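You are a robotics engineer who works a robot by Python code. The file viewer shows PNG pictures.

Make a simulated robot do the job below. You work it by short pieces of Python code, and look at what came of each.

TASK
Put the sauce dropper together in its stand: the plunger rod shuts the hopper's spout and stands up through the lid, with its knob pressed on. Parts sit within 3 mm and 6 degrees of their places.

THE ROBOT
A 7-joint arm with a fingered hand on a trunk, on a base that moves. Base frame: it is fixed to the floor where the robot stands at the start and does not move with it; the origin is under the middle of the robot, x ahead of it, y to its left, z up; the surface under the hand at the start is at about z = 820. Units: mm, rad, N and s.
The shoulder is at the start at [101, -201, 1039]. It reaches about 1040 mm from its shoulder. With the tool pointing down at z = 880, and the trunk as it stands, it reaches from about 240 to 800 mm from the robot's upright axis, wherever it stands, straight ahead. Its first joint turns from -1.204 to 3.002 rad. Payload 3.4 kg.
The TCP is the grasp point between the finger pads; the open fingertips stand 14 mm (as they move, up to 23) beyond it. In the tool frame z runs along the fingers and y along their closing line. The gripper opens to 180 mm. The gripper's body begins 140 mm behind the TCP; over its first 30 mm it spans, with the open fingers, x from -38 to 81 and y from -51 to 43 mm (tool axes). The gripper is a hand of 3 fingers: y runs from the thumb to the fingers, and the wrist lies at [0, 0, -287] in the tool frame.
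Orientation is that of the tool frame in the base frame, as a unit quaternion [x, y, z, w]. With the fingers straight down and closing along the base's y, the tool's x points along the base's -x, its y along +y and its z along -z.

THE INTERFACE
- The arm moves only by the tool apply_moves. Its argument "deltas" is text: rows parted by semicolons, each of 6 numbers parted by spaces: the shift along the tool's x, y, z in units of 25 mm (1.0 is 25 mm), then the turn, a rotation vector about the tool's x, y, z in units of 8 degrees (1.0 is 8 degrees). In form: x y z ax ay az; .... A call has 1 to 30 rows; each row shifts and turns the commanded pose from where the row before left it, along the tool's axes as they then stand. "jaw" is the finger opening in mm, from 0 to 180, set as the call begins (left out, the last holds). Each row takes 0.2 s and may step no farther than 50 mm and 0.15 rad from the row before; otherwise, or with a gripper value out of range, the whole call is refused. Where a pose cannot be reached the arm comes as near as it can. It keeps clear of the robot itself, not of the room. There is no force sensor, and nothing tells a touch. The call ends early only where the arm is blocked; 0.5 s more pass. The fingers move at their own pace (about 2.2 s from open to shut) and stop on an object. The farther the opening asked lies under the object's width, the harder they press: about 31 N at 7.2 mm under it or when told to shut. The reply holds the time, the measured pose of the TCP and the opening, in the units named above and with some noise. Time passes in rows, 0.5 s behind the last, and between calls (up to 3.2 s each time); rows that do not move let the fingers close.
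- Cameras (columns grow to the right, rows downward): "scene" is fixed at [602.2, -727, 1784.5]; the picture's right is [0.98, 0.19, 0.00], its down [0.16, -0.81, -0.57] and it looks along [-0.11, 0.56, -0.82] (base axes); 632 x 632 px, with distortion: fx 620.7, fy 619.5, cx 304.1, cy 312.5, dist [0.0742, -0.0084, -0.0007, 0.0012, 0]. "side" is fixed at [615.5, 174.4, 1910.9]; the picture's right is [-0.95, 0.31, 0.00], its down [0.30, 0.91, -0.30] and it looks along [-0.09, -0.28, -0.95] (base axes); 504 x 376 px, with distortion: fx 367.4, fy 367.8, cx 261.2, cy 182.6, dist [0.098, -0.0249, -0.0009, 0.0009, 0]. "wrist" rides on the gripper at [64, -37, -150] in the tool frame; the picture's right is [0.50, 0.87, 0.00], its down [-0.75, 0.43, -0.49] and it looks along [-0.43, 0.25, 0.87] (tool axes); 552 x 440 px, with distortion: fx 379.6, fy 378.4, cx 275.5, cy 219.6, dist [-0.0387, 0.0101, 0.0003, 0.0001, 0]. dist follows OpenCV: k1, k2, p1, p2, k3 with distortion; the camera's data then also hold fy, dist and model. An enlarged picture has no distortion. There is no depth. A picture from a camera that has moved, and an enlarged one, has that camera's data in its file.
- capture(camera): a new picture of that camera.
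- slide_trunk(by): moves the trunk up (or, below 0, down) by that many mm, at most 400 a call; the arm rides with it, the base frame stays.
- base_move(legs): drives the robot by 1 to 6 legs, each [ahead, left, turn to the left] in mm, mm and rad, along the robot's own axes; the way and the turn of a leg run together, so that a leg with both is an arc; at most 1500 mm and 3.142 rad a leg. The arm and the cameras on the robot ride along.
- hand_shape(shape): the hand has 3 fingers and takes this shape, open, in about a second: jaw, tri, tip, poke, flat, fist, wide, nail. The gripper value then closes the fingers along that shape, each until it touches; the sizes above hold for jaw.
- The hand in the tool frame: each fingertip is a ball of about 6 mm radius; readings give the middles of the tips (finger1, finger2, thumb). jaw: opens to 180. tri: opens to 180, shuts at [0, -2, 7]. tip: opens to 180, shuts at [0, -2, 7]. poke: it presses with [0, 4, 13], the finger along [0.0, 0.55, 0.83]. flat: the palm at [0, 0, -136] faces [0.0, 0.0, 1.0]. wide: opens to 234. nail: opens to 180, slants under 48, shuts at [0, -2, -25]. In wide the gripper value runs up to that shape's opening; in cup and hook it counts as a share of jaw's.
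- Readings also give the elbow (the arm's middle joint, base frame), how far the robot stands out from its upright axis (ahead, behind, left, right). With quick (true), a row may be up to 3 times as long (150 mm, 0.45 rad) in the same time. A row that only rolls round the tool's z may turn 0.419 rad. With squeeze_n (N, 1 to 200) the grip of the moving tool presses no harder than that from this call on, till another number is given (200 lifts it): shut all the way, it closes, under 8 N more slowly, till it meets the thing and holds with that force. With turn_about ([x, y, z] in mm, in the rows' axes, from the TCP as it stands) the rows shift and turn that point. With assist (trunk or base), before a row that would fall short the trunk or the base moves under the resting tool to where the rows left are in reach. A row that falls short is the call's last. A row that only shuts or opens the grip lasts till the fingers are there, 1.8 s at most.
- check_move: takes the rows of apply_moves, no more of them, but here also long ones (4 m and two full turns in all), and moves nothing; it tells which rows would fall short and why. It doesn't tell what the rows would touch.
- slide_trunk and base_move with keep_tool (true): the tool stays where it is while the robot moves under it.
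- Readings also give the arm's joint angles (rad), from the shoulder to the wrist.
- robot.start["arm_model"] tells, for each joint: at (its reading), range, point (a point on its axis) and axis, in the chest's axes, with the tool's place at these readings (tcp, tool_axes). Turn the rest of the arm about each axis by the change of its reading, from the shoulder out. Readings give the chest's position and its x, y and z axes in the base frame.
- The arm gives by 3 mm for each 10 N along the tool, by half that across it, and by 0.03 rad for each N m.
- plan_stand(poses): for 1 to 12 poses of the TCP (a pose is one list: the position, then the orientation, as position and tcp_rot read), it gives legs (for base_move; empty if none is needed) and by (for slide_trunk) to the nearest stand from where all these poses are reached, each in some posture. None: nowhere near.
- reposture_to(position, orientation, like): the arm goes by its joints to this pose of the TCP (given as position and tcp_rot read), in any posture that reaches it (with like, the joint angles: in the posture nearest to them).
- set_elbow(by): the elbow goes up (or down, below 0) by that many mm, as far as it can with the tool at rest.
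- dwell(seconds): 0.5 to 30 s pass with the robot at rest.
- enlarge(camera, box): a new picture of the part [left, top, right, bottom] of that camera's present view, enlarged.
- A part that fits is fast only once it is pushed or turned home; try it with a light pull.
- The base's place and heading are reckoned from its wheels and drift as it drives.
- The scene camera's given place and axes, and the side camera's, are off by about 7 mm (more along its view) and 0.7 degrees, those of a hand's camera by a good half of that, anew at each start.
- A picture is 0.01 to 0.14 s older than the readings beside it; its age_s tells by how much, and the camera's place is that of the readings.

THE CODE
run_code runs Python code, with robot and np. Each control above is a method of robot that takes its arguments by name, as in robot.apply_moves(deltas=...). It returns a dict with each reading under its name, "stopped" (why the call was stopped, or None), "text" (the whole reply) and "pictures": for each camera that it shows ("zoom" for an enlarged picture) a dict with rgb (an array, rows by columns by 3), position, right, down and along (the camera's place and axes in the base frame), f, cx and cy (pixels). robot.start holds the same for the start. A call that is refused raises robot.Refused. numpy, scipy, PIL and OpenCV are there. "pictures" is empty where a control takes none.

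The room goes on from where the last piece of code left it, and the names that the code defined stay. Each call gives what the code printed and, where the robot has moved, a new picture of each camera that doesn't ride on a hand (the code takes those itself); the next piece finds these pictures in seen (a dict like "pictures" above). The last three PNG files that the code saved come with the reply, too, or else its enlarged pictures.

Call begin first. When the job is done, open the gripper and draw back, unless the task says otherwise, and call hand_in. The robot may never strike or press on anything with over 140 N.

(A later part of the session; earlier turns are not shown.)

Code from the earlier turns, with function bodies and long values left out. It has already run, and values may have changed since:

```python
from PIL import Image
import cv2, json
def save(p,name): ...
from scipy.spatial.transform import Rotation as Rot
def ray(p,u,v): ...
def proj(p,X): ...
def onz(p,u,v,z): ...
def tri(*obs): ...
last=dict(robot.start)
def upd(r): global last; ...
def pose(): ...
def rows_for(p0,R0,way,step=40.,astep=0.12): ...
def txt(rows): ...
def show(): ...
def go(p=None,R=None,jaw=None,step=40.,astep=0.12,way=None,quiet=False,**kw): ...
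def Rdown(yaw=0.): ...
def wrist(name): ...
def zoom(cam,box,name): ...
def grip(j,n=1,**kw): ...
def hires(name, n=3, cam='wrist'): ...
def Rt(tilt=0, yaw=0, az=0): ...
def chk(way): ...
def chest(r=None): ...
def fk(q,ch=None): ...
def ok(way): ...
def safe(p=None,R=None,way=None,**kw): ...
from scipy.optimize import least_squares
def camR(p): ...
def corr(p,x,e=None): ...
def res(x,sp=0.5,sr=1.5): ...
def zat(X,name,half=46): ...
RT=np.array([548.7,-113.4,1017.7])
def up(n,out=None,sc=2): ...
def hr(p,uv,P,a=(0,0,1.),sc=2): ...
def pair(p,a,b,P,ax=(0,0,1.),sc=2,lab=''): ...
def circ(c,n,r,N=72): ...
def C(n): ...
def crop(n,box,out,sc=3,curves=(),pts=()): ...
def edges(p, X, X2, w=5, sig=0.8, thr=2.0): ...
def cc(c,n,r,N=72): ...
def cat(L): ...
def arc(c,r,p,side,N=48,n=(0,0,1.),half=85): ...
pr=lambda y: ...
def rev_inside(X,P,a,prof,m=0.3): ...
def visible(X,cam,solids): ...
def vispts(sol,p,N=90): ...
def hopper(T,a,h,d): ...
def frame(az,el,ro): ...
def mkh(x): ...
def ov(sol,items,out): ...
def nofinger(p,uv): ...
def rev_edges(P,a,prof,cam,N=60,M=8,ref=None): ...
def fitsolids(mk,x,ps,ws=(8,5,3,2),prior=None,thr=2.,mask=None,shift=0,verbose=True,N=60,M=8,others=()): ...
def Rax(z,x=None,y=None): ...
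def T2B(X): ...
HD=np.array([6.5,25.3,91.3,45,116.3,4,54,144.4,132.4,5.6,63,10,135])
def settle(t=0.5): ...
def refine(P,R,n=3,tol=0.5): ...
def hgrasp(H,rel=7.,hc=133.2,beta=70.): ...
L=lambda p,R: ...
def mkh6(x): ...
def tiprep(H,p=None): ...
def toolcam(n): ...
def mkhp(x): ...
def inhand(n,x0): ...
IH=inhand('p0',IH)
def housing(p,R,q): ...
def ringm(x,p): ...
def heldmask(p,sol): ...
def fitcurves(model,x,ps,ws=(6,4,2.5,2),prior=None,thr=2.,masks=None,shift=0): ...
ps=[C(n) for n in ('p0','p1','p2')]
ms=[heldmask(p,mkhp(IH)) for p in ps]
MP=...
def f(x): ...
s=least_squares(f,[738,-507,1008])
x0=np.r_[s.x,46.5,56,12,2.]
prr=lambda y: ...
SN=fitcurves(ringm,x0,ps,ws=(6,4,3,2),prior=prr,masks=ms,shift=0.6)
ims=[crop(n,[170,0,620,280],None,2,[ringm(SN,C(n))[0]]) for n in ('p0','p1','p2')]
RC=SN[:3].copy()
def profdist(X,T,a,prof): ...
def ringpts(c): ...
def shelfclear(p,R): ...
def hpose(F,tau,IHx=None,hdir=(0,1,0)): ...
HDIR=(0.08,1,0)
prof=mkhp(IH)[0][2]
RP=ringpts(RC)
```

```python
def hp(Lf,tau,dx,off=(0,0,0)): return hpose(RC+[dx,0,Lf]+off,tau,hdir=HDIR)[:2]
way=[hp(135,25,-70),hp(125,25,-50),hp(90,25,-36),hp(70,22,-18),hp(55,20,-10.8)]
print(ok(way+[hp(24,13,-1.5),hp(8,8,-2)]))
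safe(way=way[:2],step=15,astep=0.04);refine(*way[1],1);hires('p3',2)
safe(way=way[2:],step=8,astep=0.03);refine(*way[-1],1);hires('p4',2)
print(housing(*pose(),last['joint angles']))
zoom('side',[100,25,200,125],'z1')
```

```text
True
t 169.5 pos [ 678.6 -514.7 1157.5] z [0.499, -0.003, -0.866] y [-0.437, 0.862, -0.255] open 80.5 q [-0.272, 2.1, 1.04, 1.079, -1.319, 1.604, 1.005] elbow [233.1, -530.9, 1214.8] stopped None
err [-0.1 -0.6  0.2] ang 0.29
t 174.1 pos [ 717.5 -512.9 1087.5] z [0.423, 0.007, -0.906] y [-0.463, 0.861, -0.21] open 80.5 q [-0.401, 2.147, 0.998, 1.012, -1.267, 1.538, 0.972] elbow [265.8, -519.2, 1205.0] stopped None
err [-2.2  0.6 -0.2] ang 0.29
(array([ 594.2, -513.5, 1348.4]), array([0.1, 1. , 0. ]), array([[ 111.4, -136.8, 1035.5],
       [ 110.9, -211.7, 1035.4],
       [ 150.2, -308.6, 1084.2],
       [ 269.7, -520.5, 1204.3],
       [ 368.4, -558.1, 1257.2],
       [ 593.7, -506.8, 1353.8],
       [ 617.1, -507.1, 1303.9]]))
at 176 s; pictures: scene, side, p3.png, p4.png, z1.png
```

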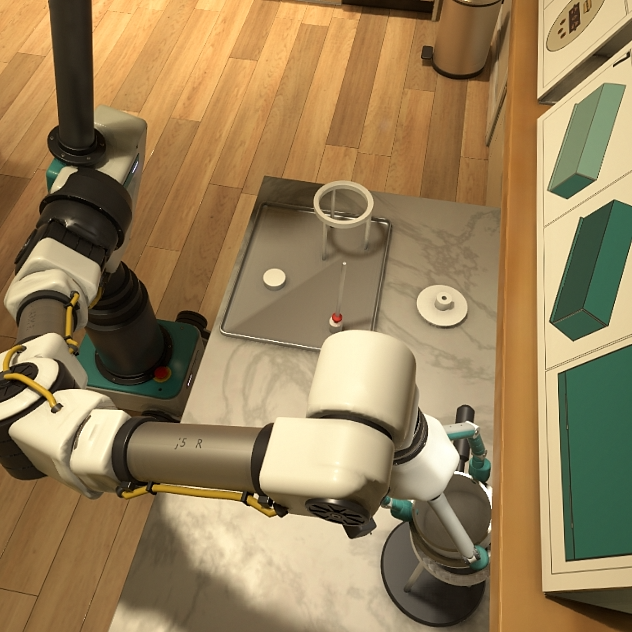

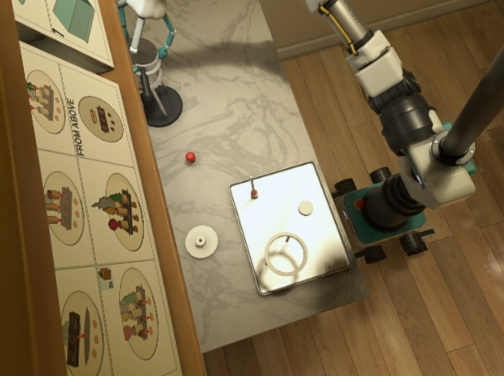

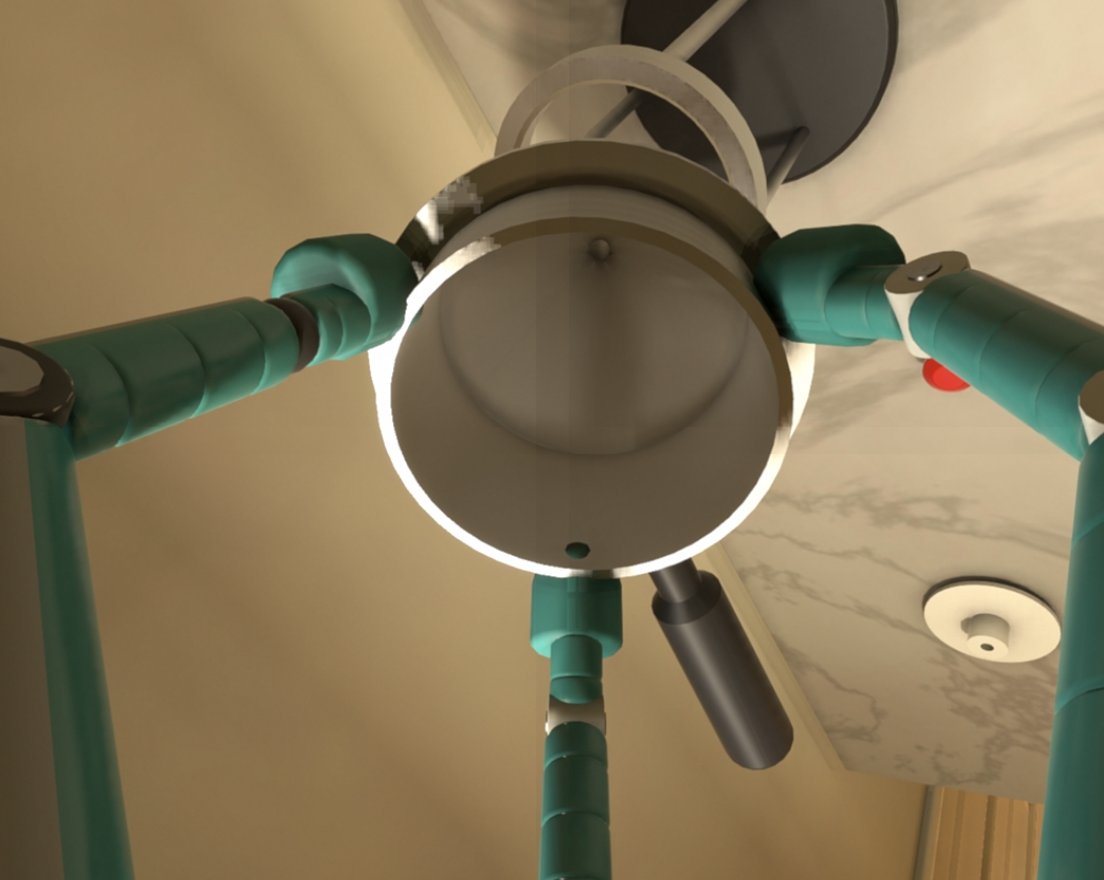

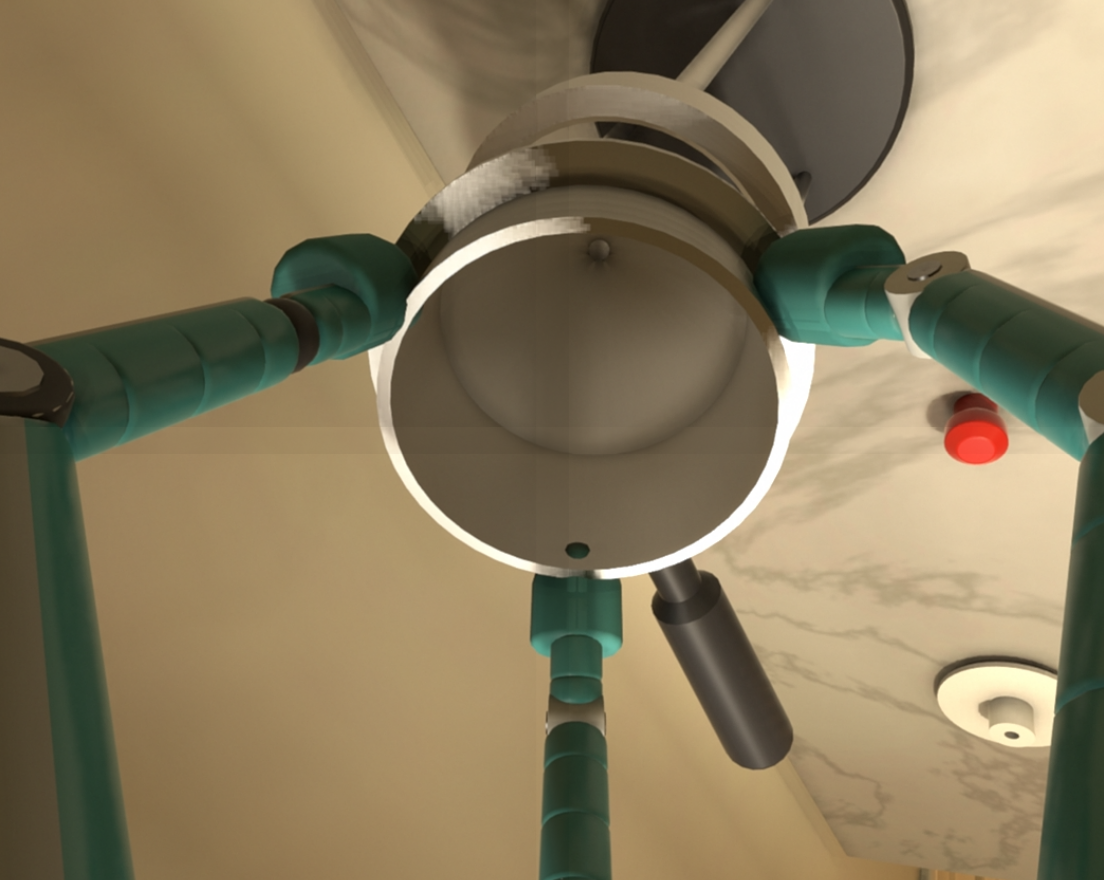

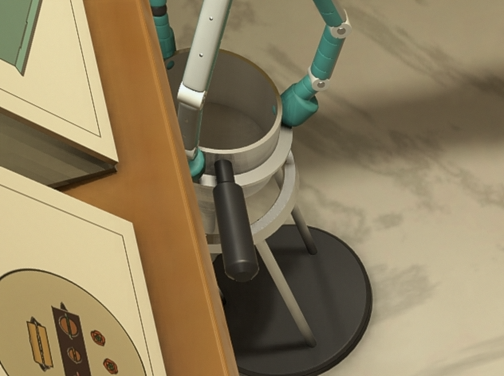

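```python
def basecam(n):
    p=toolcam(n);P,R=p['tcp'];q=dict(p);q['position']=P+R.apply(p['position'])
    for k in('right','down','along'): q[k]=R.apply(p[k])
    return q
def ringrel(n,ws=(10,7,5,3,2),zs=0.7):
    global IH
    IH=inhand(n,IH)
    p=basecam(n);m=heldmask(p,mkhp(IH))
    mod=lambda x,p:cat([arc(x[:3]-np.array([0,0,12]),56,p,'near',half=70,N=80),arc(x[:3],56,p,'near',half=80,N=80),arc(x[:3]-np.array([0,0,2.6]),46.3,p,'near',half=50)])
    c=fitcurves(mod,SN[:3],[p],ws=ws,prior=lambda y:(y[2:3]-SN[2])/zs*5,masks=[m])
    P,R=p['tcp'];s=mkhp(IH);a=R.apply(s[0][1]);F=P+R.apply(s[0][0])+116.3*a
    print('F-ring',F-c,'tilt x %.1f y %.1f'%(np.degrees(-a[0]),np.degrees(a[1])),'clr %.1f'%profdist(ringpts(c),F-116.3*a,a,prof).min())
    im=p['rgb'].copy()
    for u in proj(p,mod(c,p)[0]): cv2.circle(im,(int(u[0]*16),int(u[1]*16)),12,(0,255,255),-1,cv2.LINE_AA,4)
    Image.fromarray(cv2.resize(im[20:400,340:880],None,fx=2,fy=2)).save(n+'_o.png')
    return c
c3=ringrel('p3');RC=ringrel('p4')
go(way=[hp(45,18,-6.2),hp(36,16,-3.8),hp(31,14.5,-2.5)],step=5,astep=0.02);settle(1)
hires('p5',2);RC=ringrel('p5')
```

```text
fit [-0.3, 3.94, 9.35, 3.47, 5.02, 124.46] shifts [ 0. -0.] med 0.3 n 250
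axis [-0.077, -0.04, -0.996] tilt 5.0 tips h [131.5, 137.6, 137.0] spout px [[598.  251.8]]
fit [736.6, -510.94, 1012.58] shifts [-0.  0.] med 0.26 n 151
F-ring [-50.3   0.2 121.9] tilt x 24.5 y -0.1 clr 43.1
fit [-0.32, 3.94, 9.4, 3.49, 5.12, 124.49] shifts [0. 0.] med 0.26 n 236
axis [-0.078, -0.041, -0.996] tilt 5.0 tips h [131.5, 137.6, 137.1] spout px [[598.4 251.7]]
fit [735.58, -509.42, 1009.23] shifts [0. 0.] med 0.24 n 134
F-ring [-12.3  -0.4  54.7] tilt x 19.5 y 0.2 clr 13.8
t 177.7 pos [ 728.2 -513.6 1065.5] z [0.338, 0.004, -0.941] y [-0.475, 0.864, -0.167] open 80.5 q [-0.476, 2.224, 0.972, 0.892, -1.22, 1.576, 0.927] elbow [292.7, -502.5, 1209.0] stopped None
fit [-0.29, 3.9, 9.33, 3.57, 5.16, 124.51] shifts [0. 0.] med 0.29 n 233
axis [-0.079, -0.041, -0.996] tilt 5.1 tips h [131.4, 137.6, 137.0] spout px [[598.5 251.4]]
fit [736.54, -509.84, 1009.19] shifts [ 0. -0.] med 0.16 n 116
F-ring [-3.1  0.2 31.3] tilt x 14.4 y -0.3 clr 4.4
at 179 s; pictures: scene, side, p4_o.png, p5.png, p5_o.png
```

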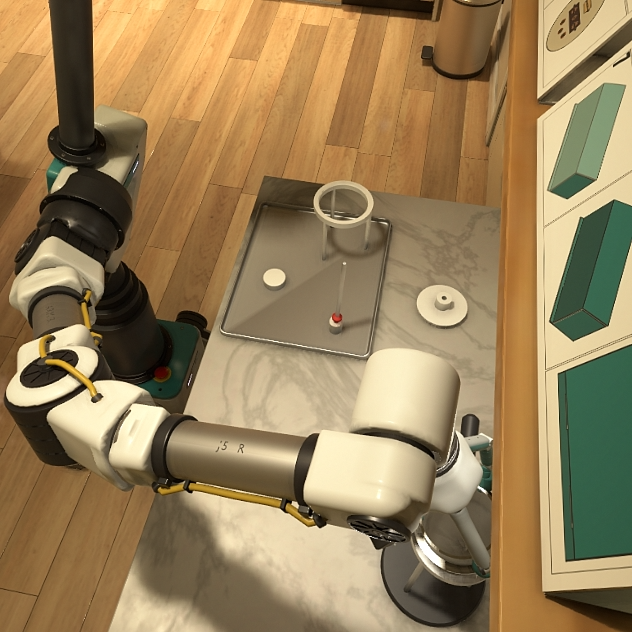

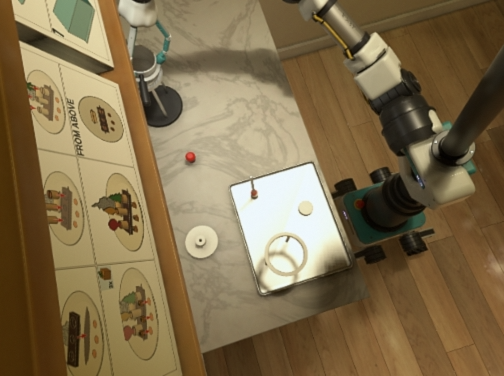

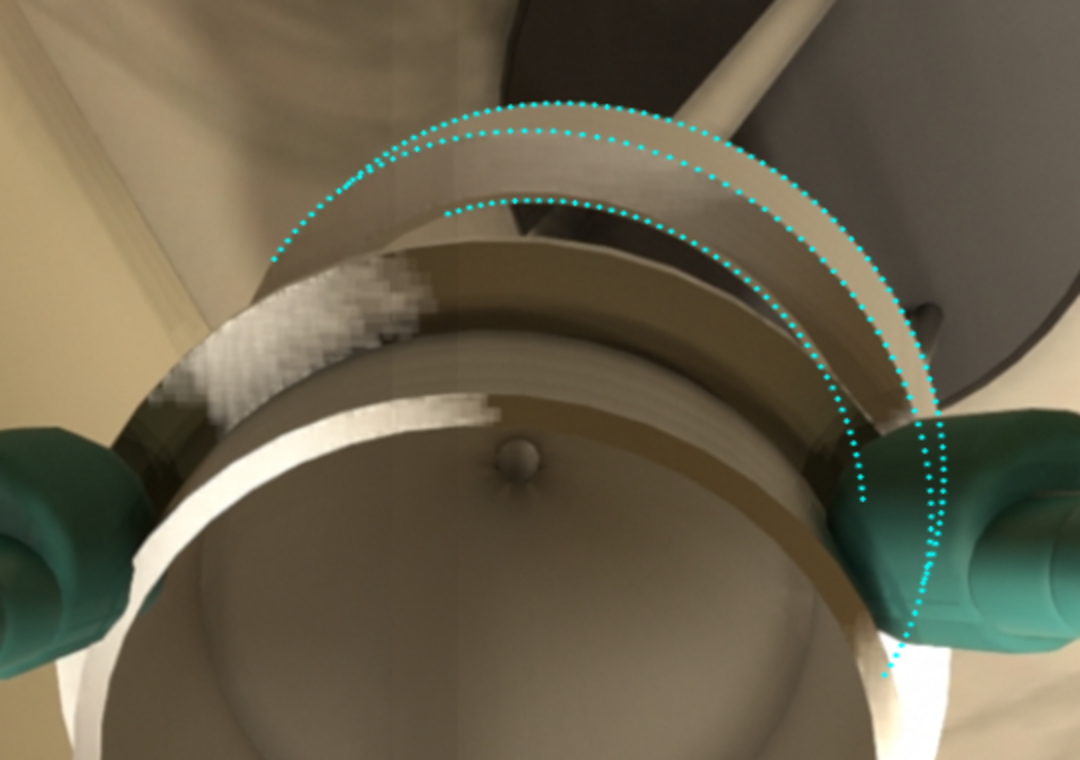

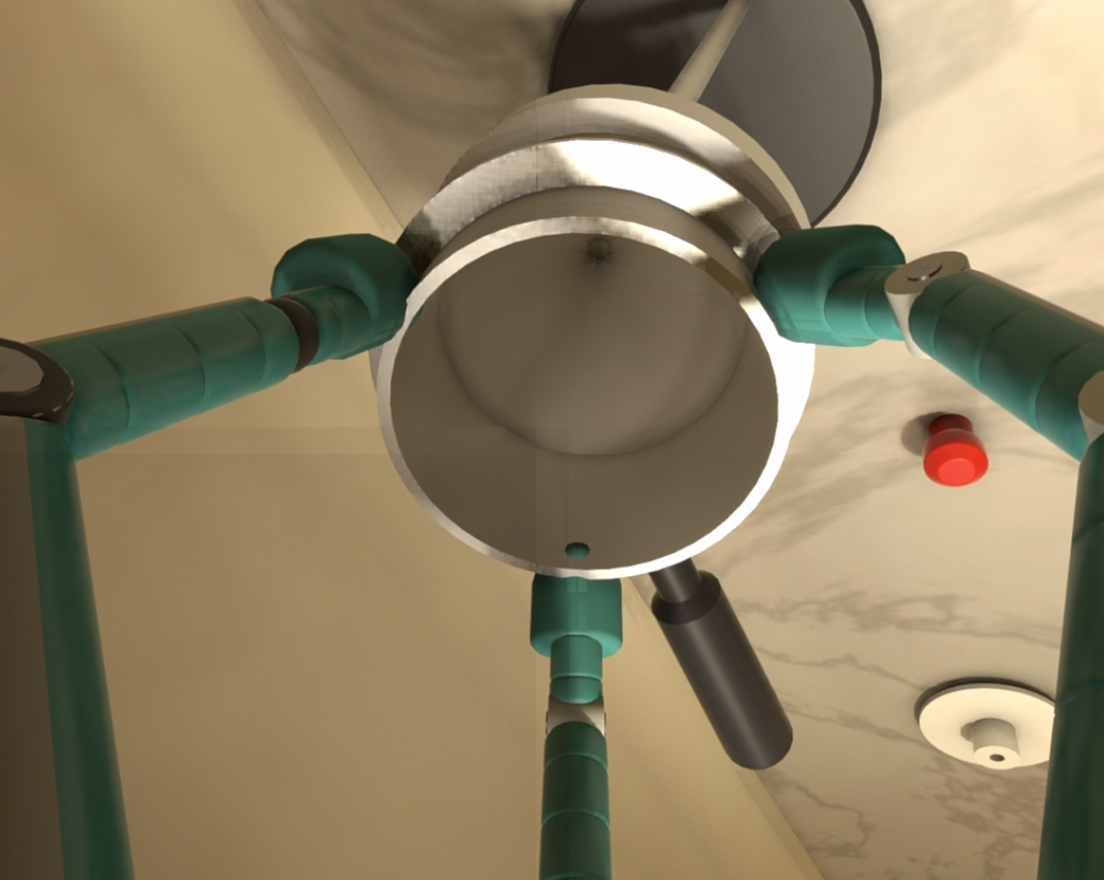

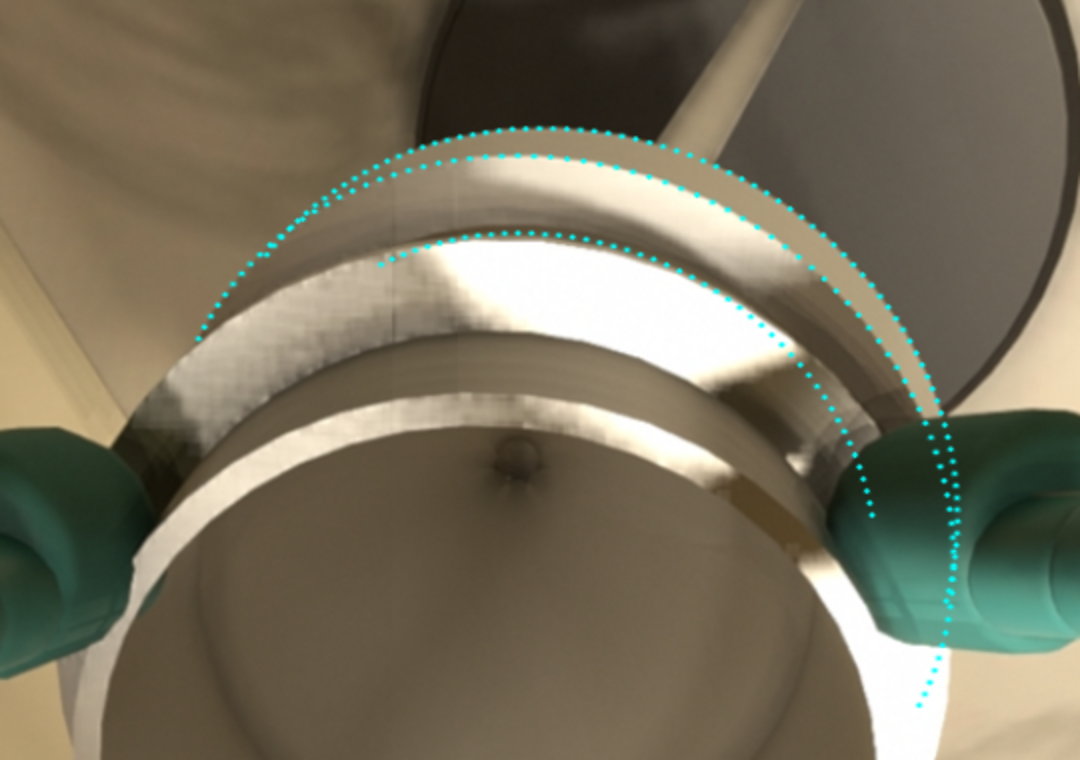

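```python
go(way=[hp(24,13,-2),hp(20,12,-3.3),hp(17,10.7,-3)],step=3,astep=0.015);settle(1)
hires('p6',2);RC=ringrel('p6',ws=(6,4,3,2));print(shelfclear(*pose()))
zoom('scene',[340,330,540,630],'z1')
```

```text
t 180.6 pos [ 729.7 -514.8 1052.1] z [0.276, 0.004, -0.961] y [-0.483, 0.866, -0.134] open 80.5 q [-0.518, 2.269, 0.953, 0.817, -1.19, 1.618, 0.895] elbow [308.1, -492.1, 1208.8] stopped None
fit [-0.19, 3.95, 9.28, 3.61, 5.15, 124.37] shifts [-0.  0.] med 0.27 n 234
axis [-0.079, -0.041, -0.996] tilt 5.1 tips h [131.3, 137.6, 137.0] spout px [[598.8 251. ]]
fit [737.18, -511.46, 1009.21] shifts [-0.  0.] med 0.06 n 87
F-ring [-3.6  0.3 17.4] tilt x 10.6 y 0.1 clr 0.7
10.431769071568986
at 182 s; pictures: scene, side, p6.png, p6_o.png, z1.png
```

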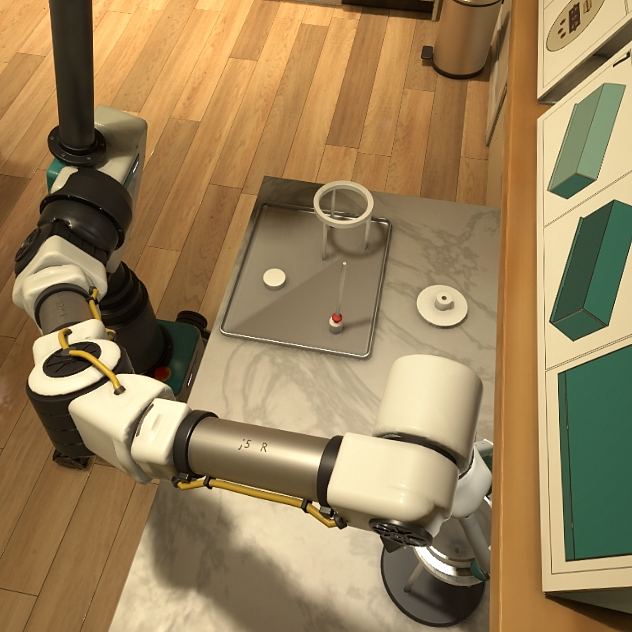

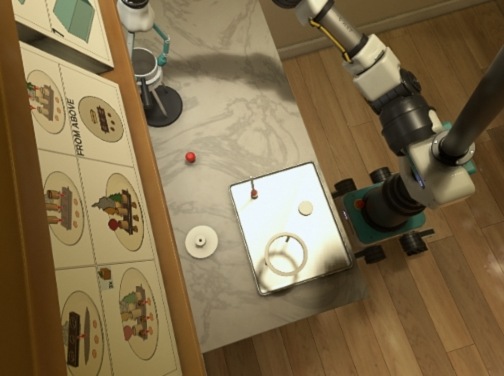

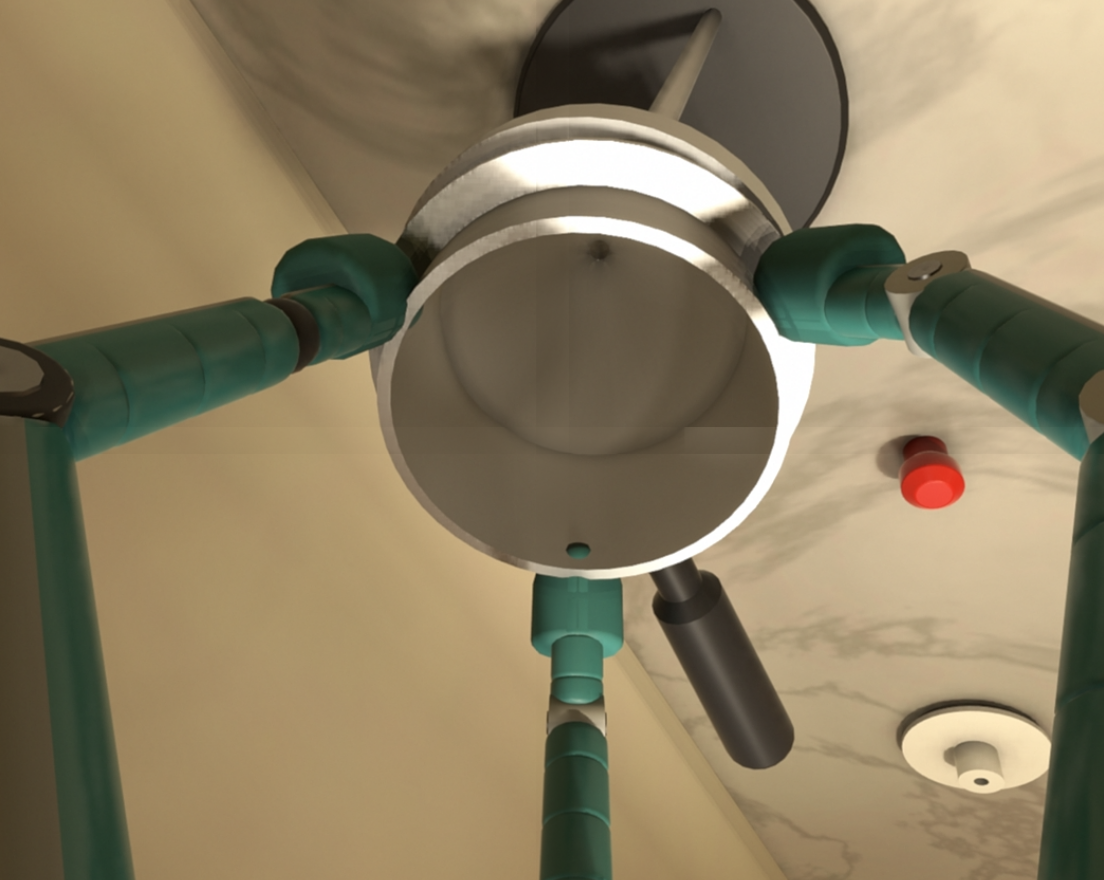

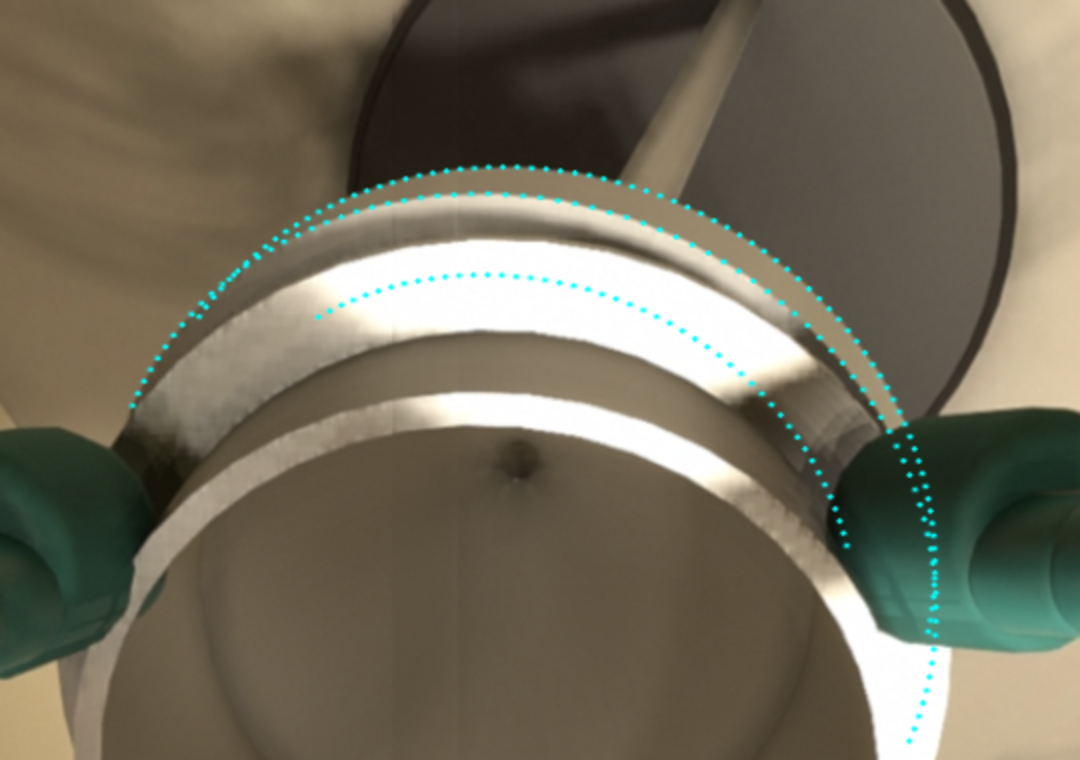

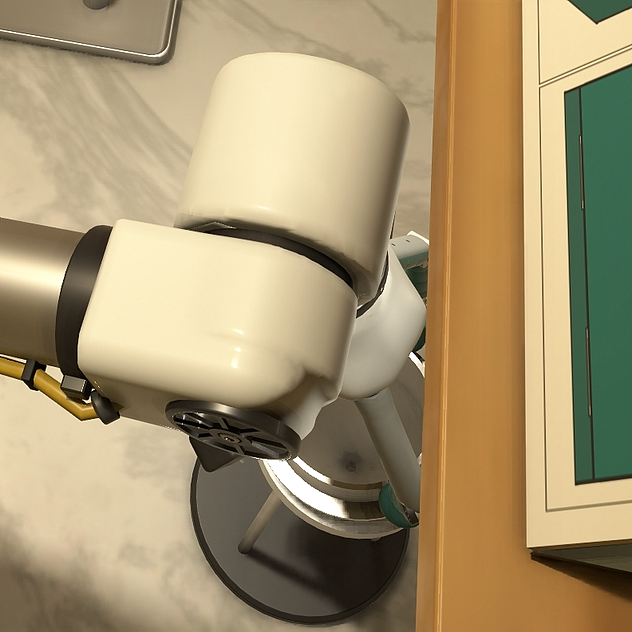

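```python
go(way=[hp(13,9.7,-2.8),hp(9,9,-2.4)],step=2,astep=0.01);settle(1);print(shelfclear(*pose()),last['fingertips'])
hires('p7',2);RC=ringrel('p7',ws=(6,4,3,2))
grip(0,3,squeeze_n=4)
grip(92,2);grip(104,3)
wrist('p8');zoom('side',[100,25,200,125],'z1')
```

```text
t 183.2 pos [ 733.  -514.5 1043.3] z [0.24, 0.001, -0.971] y [-0.489, 0.864, -0.12] open 80.4 q [-0.545, 2.295, 0.942, 0.773, -1.18, 1.635, 0.873] elbow [321.2, -483.0, 1209.0] stopped None
6.270251838403496 [[42.1, 26.0, 7.3], [-41.7, 27.0, 6.4], [0.2, -43.3, 6.6]]
fit [-0.08, 4.23, 9.34, 3.45, 5.19, 124.19] shifts [0. 0.] med 0.26 n 232
axis [-0.078, -0.042, -0.996] tilt 5.1 tips h [130.2, 137.6, 137.1] spout px [[599.8 251.7]]
fit [738.07, -510.61, 1009.2] shifts [ 0. -0.] med 0.02 n 44
F-ring [-2.3 -0.4  8.7] tilt x 8.9 y 0.1 clr 0.3
0 -> 83.1 [[42.4, 27.0, 7.1], [-42.4, 25.7, 7.7], [0.4, -45.8, 7.8]] None
92 -> 92.2 [[45.6, 26.6, 7.5], [-44.9, 26.8, 7.2], [-0.2, -52.5, 8.1]] None
104 -> 103.4 [[49.7, 28.6, 6.6], [-50.4, 30.1, 7.3], [1.0, -57.8, 7.8]] None
at 188 s; pictures: scene, side, p7_o.png, p8.png, z1.png
```

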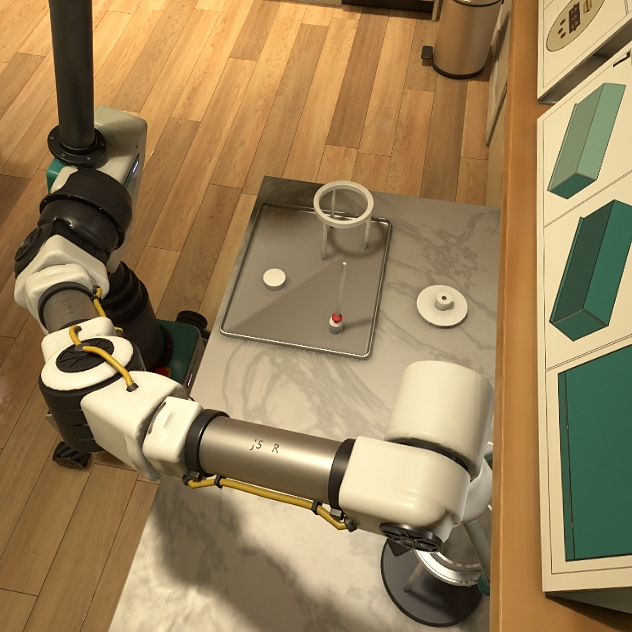

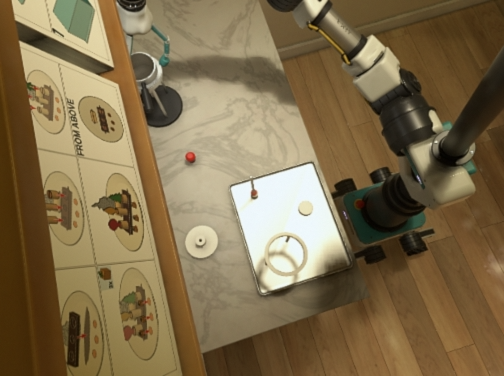

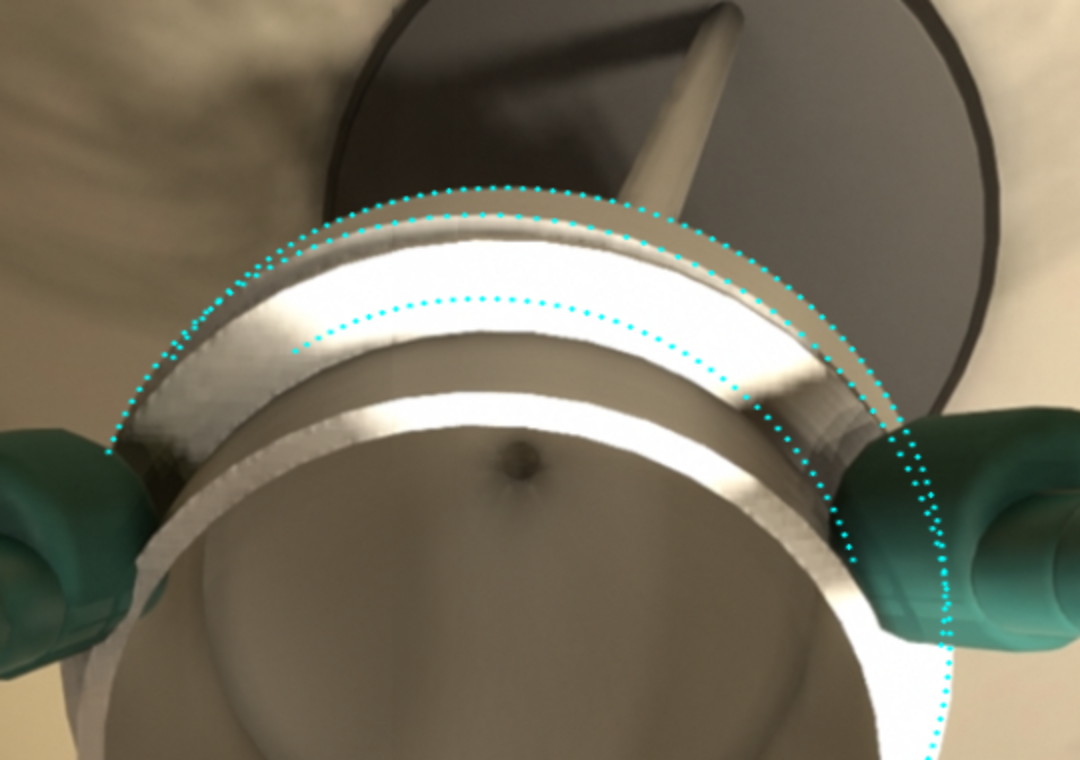

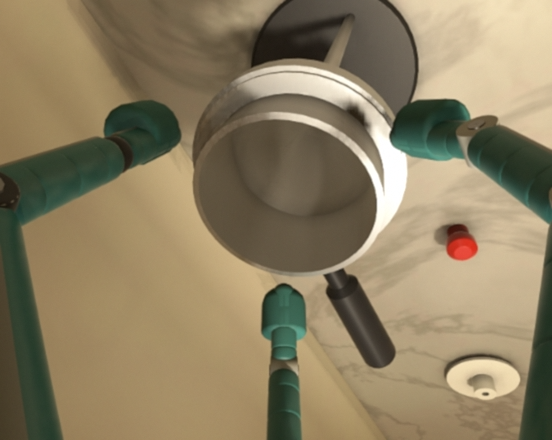

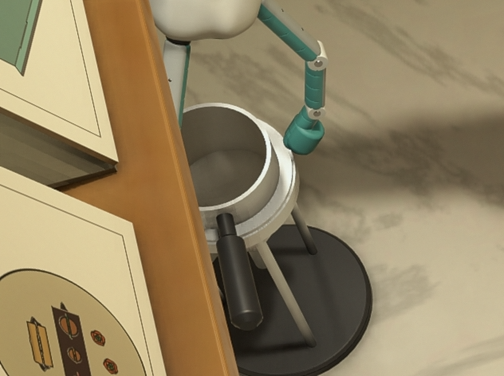

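```python
p,R=pose();rY=lambda d:Rot.from_euler('y',-d,degrees=True)
way=[(p+[0,0,8],rY(4)*R),(p+[-2,0,25],rY(9)*R),(p+[-25,0,70],rY(14)*R)]
print([round(shelfclear(*w),1) for w in way])
safe(way=way,step=6,astep=0.03,jaw=112,squeeze_n=200)
safe([660,-510,1110],Rt(28,30),jaw=170);settle(1);hires('q0',2)
safe([600,-500,1040],Rt(45,0));settle(1);hires('q1',2)
def mkhs(x):
    a=np.array([x[3]/57.3,x[4]/57.3,1]);a/=np.linalg.norm(a);h=np.array([np.cos(np.radians(x[5])),np.sin(np.radians(x[5])),0]);h=h-a*(h@a);T=x[:3]-116.3*a
    s=hopper(T,a,h,HD);return s+[(T,a,[(HD[7],42.),(HD[7]+.01,0)]),(np.array([x[6],x[7],x[8]]),np.array([0,0,1.]),[(-12,56),(0,56)])]
HS=fitsolids(mkhs,[737,-510.5,1009,0,0,86,737,-510.5,1009],[C('q0'),C('q1')],ws=(8,6,4,3,2),mask=nofinger,shift=0.7)
ov(mkhs(HS),[('q0',[250,50,850,650],1),('q1',[250,0,850,650],1)],'o3')
```

```text
[np.float64(21.3), np.float64(40.3), np.float64(66.8)]
t 191.0 pos [ 705.7 -513.2 1112.9] z [0.47, -0.001, -0.882] y [-0.439, 0.867, -0.235] open 111.7 q [-0.367, 2.115, 1.023, 1.058, -1.299, 1.536, 1.004] elbow [249.9, -526.5, 1209.2] stopped None
t 192.0 pos [ 660.8 -511.4 1110.7] z [0.472, -0.002, -0.881] y [-0.439, 0.867, -0.237] open 172.4 q [-0.258, 2.011, 1.0, 1.23, -1.34, 1.58, 1.075] elbow [210.4, -548.2, 1189.6] stopped None
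t 194.9 pos [ 598.9 -499.2 1040. ] z [0.709, 0.007, -0.705] y [-0.006, 1.0, 0.004] open 172.4 q [-0.082, 1.517, 1.014, 1.82, -1.62, 1.445, 1.765] elbow [117.8, -602.3, 1037.7] stopped None
fit [737.07, -509.52, 1008.98, -0.02, -0.06, 87.3, 737.39, -509.99, 1009.88] shifts [ 2.   0.1 -0.1 -1.1] med 0.23 n 830
at 196 s; pictures: scene, side, q0.png, q1.png, o3.png
```

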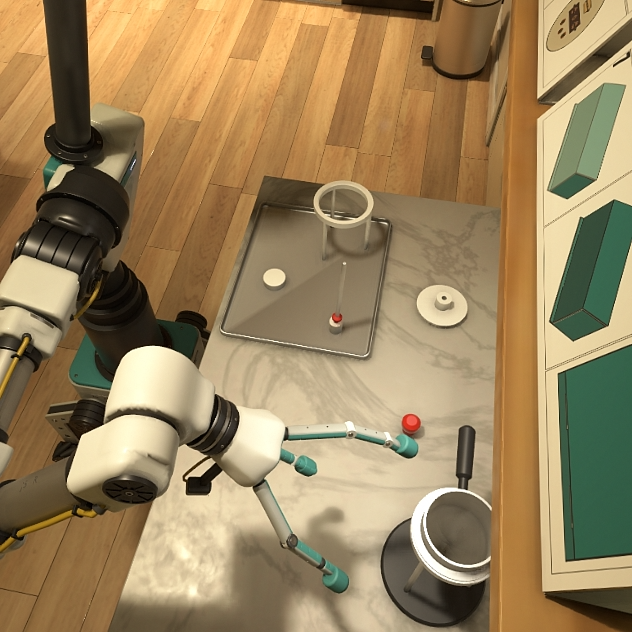

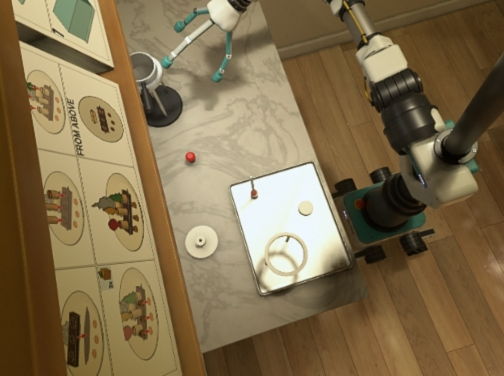

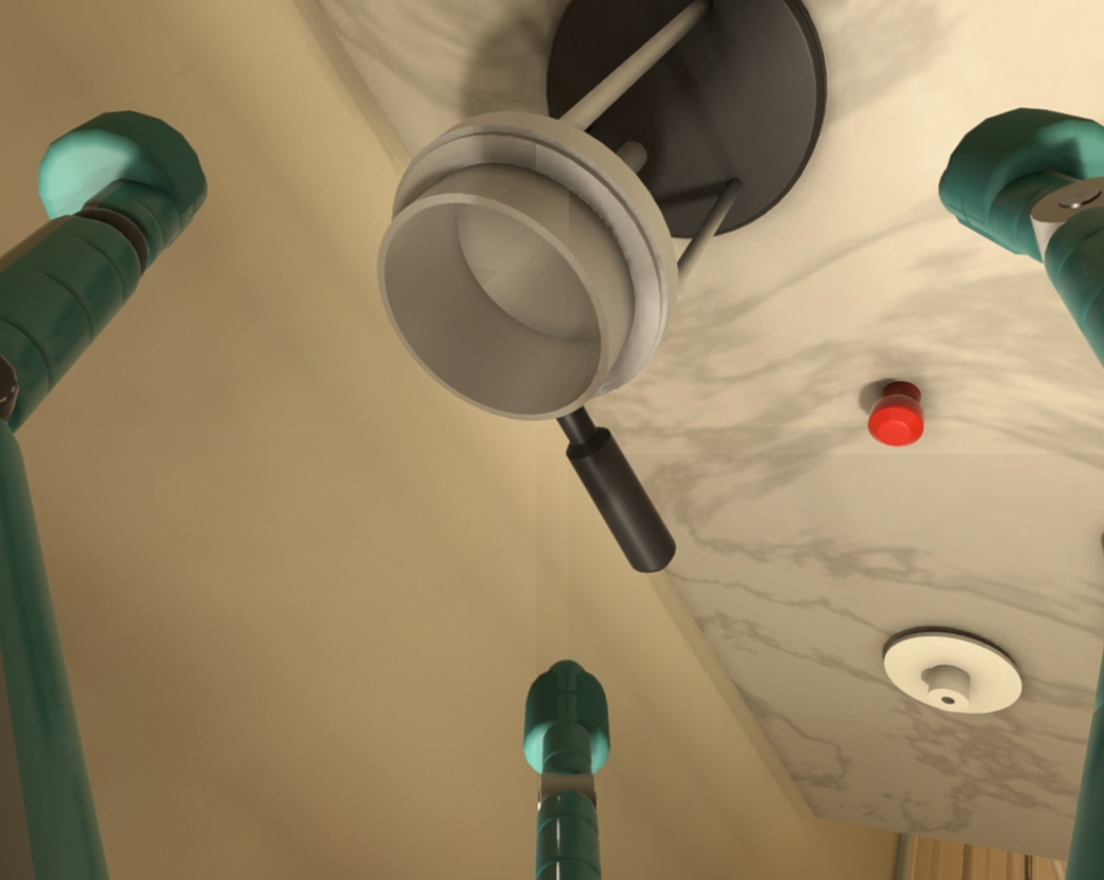

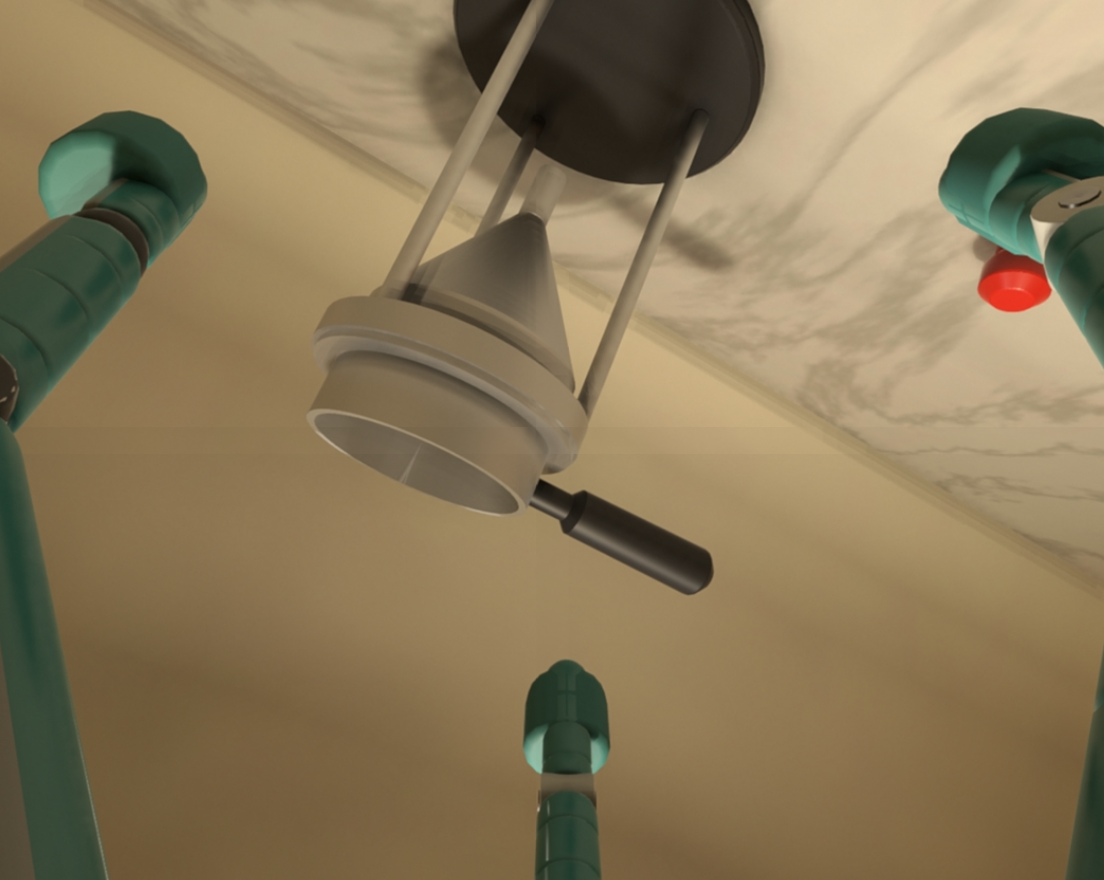

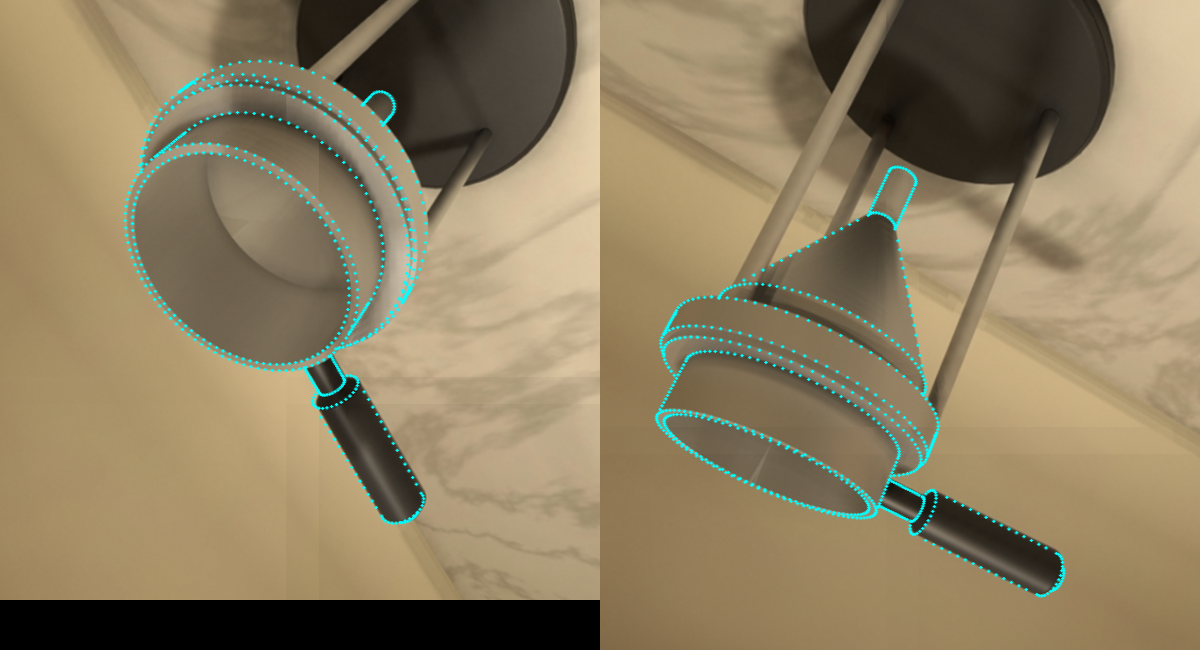

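```python
HC0=np.array([737.1,-509.6,1009.2])
def Rside(psi,pitch=8.):
    z=np.array([np.cos(np.radians(psi))*np.cos(np.radians(pitch)),np.sin(np.radians(psi))*np.cos(np.radians(pitch)),-np.sin(np.radians(pitch))])
    return Rax(z,x=[0,0,1])
rt0=RT+[-5,-9,0]
Rr=Rside(70)
w=[([560,-400,1130],Rt(45,0,20)),([560,-330,1130],Rt(45,120,40)),([520,-280,1100],Rside(60,25)),(rt0+[0,0,10]-Rr.apply([0,0,110]),Rr)]
for i in range(1,len(w)): print(np.degrees((w[i-1][1].inv()*w[i][1]).as_rotvec()))
print(ok(w+[(rt0-[0,0,15],Rr),(rt0+[0,0,60],Rr)]))
safe(way=w[:3],jaw=70)
```

```text
[ -14.5   -8.4 -113.5]
[  30.2    0.1 -109.6]
[ 9.6 17.  -2.9]
True
t 204.6 pos [ 522.2 -281.4 1099.6] z [0.453, 0.785, -0.423] y [0.866, -0.501, -0.002] open 69.7 q [-0.03, 1.454, 0.81, 1.908, -0.777, 1.201, -2.276] elbow [117.2, -596.3, 1013.0] stopped None
at 205 s; pictures: scene, side
```

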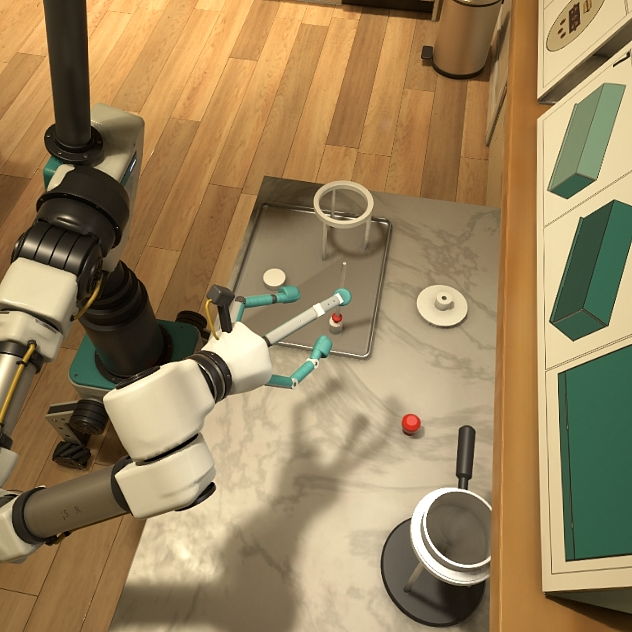

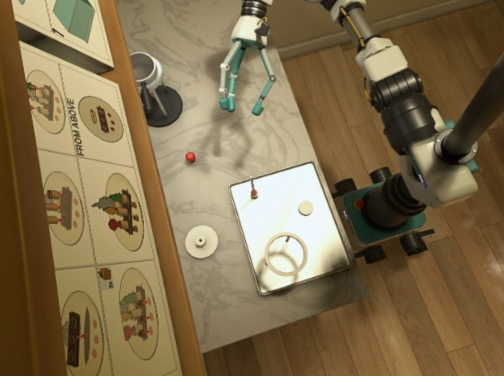

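```python
safe([600,-250,1040],Rside(85,20));settle(1);hires('r2',3)
safe(w[3][0],Rr);settle(1);hires('r3',3);print(fk(last['joint angles'])[2])
```

```text
t 206.2 pos [ 598.2 -249.9 1040.1] z [0.085, 0.934, -0.348] y [0.996, -0.09, 0.001] open 69.7 q [-0.569, 1.819, 0.937, 1.59, -0.229, 1.297, -3.014] elbow [219.6, -577.6, 1071.4] stopped None
t 208.4 pos [ 510.4 -222.5 1043.6] z [0.341, 0.929, -0.143] y [0.939, -0.345, 0.002] open 69.7 q [-0.483, 1.356, 0.967, 2.11, -0.401, 0.922, -2.775] elbow [90.8, -591.8, 958.9] stopped None
[[ 122.6 -136.4 1011.1]
 [ 122.1 -211.3 1011. ]
 [ 103.4 -323.9  993.8]
 [  91.  -592.5  958.2]
 [ 206.8 -583.6  979.1]
 [ 409.3 -484.5 1088.4]
 [ 428.2 -433.4 1080.4]]
at 209 s; pictures: scene, side, r2.png, r3.png
```

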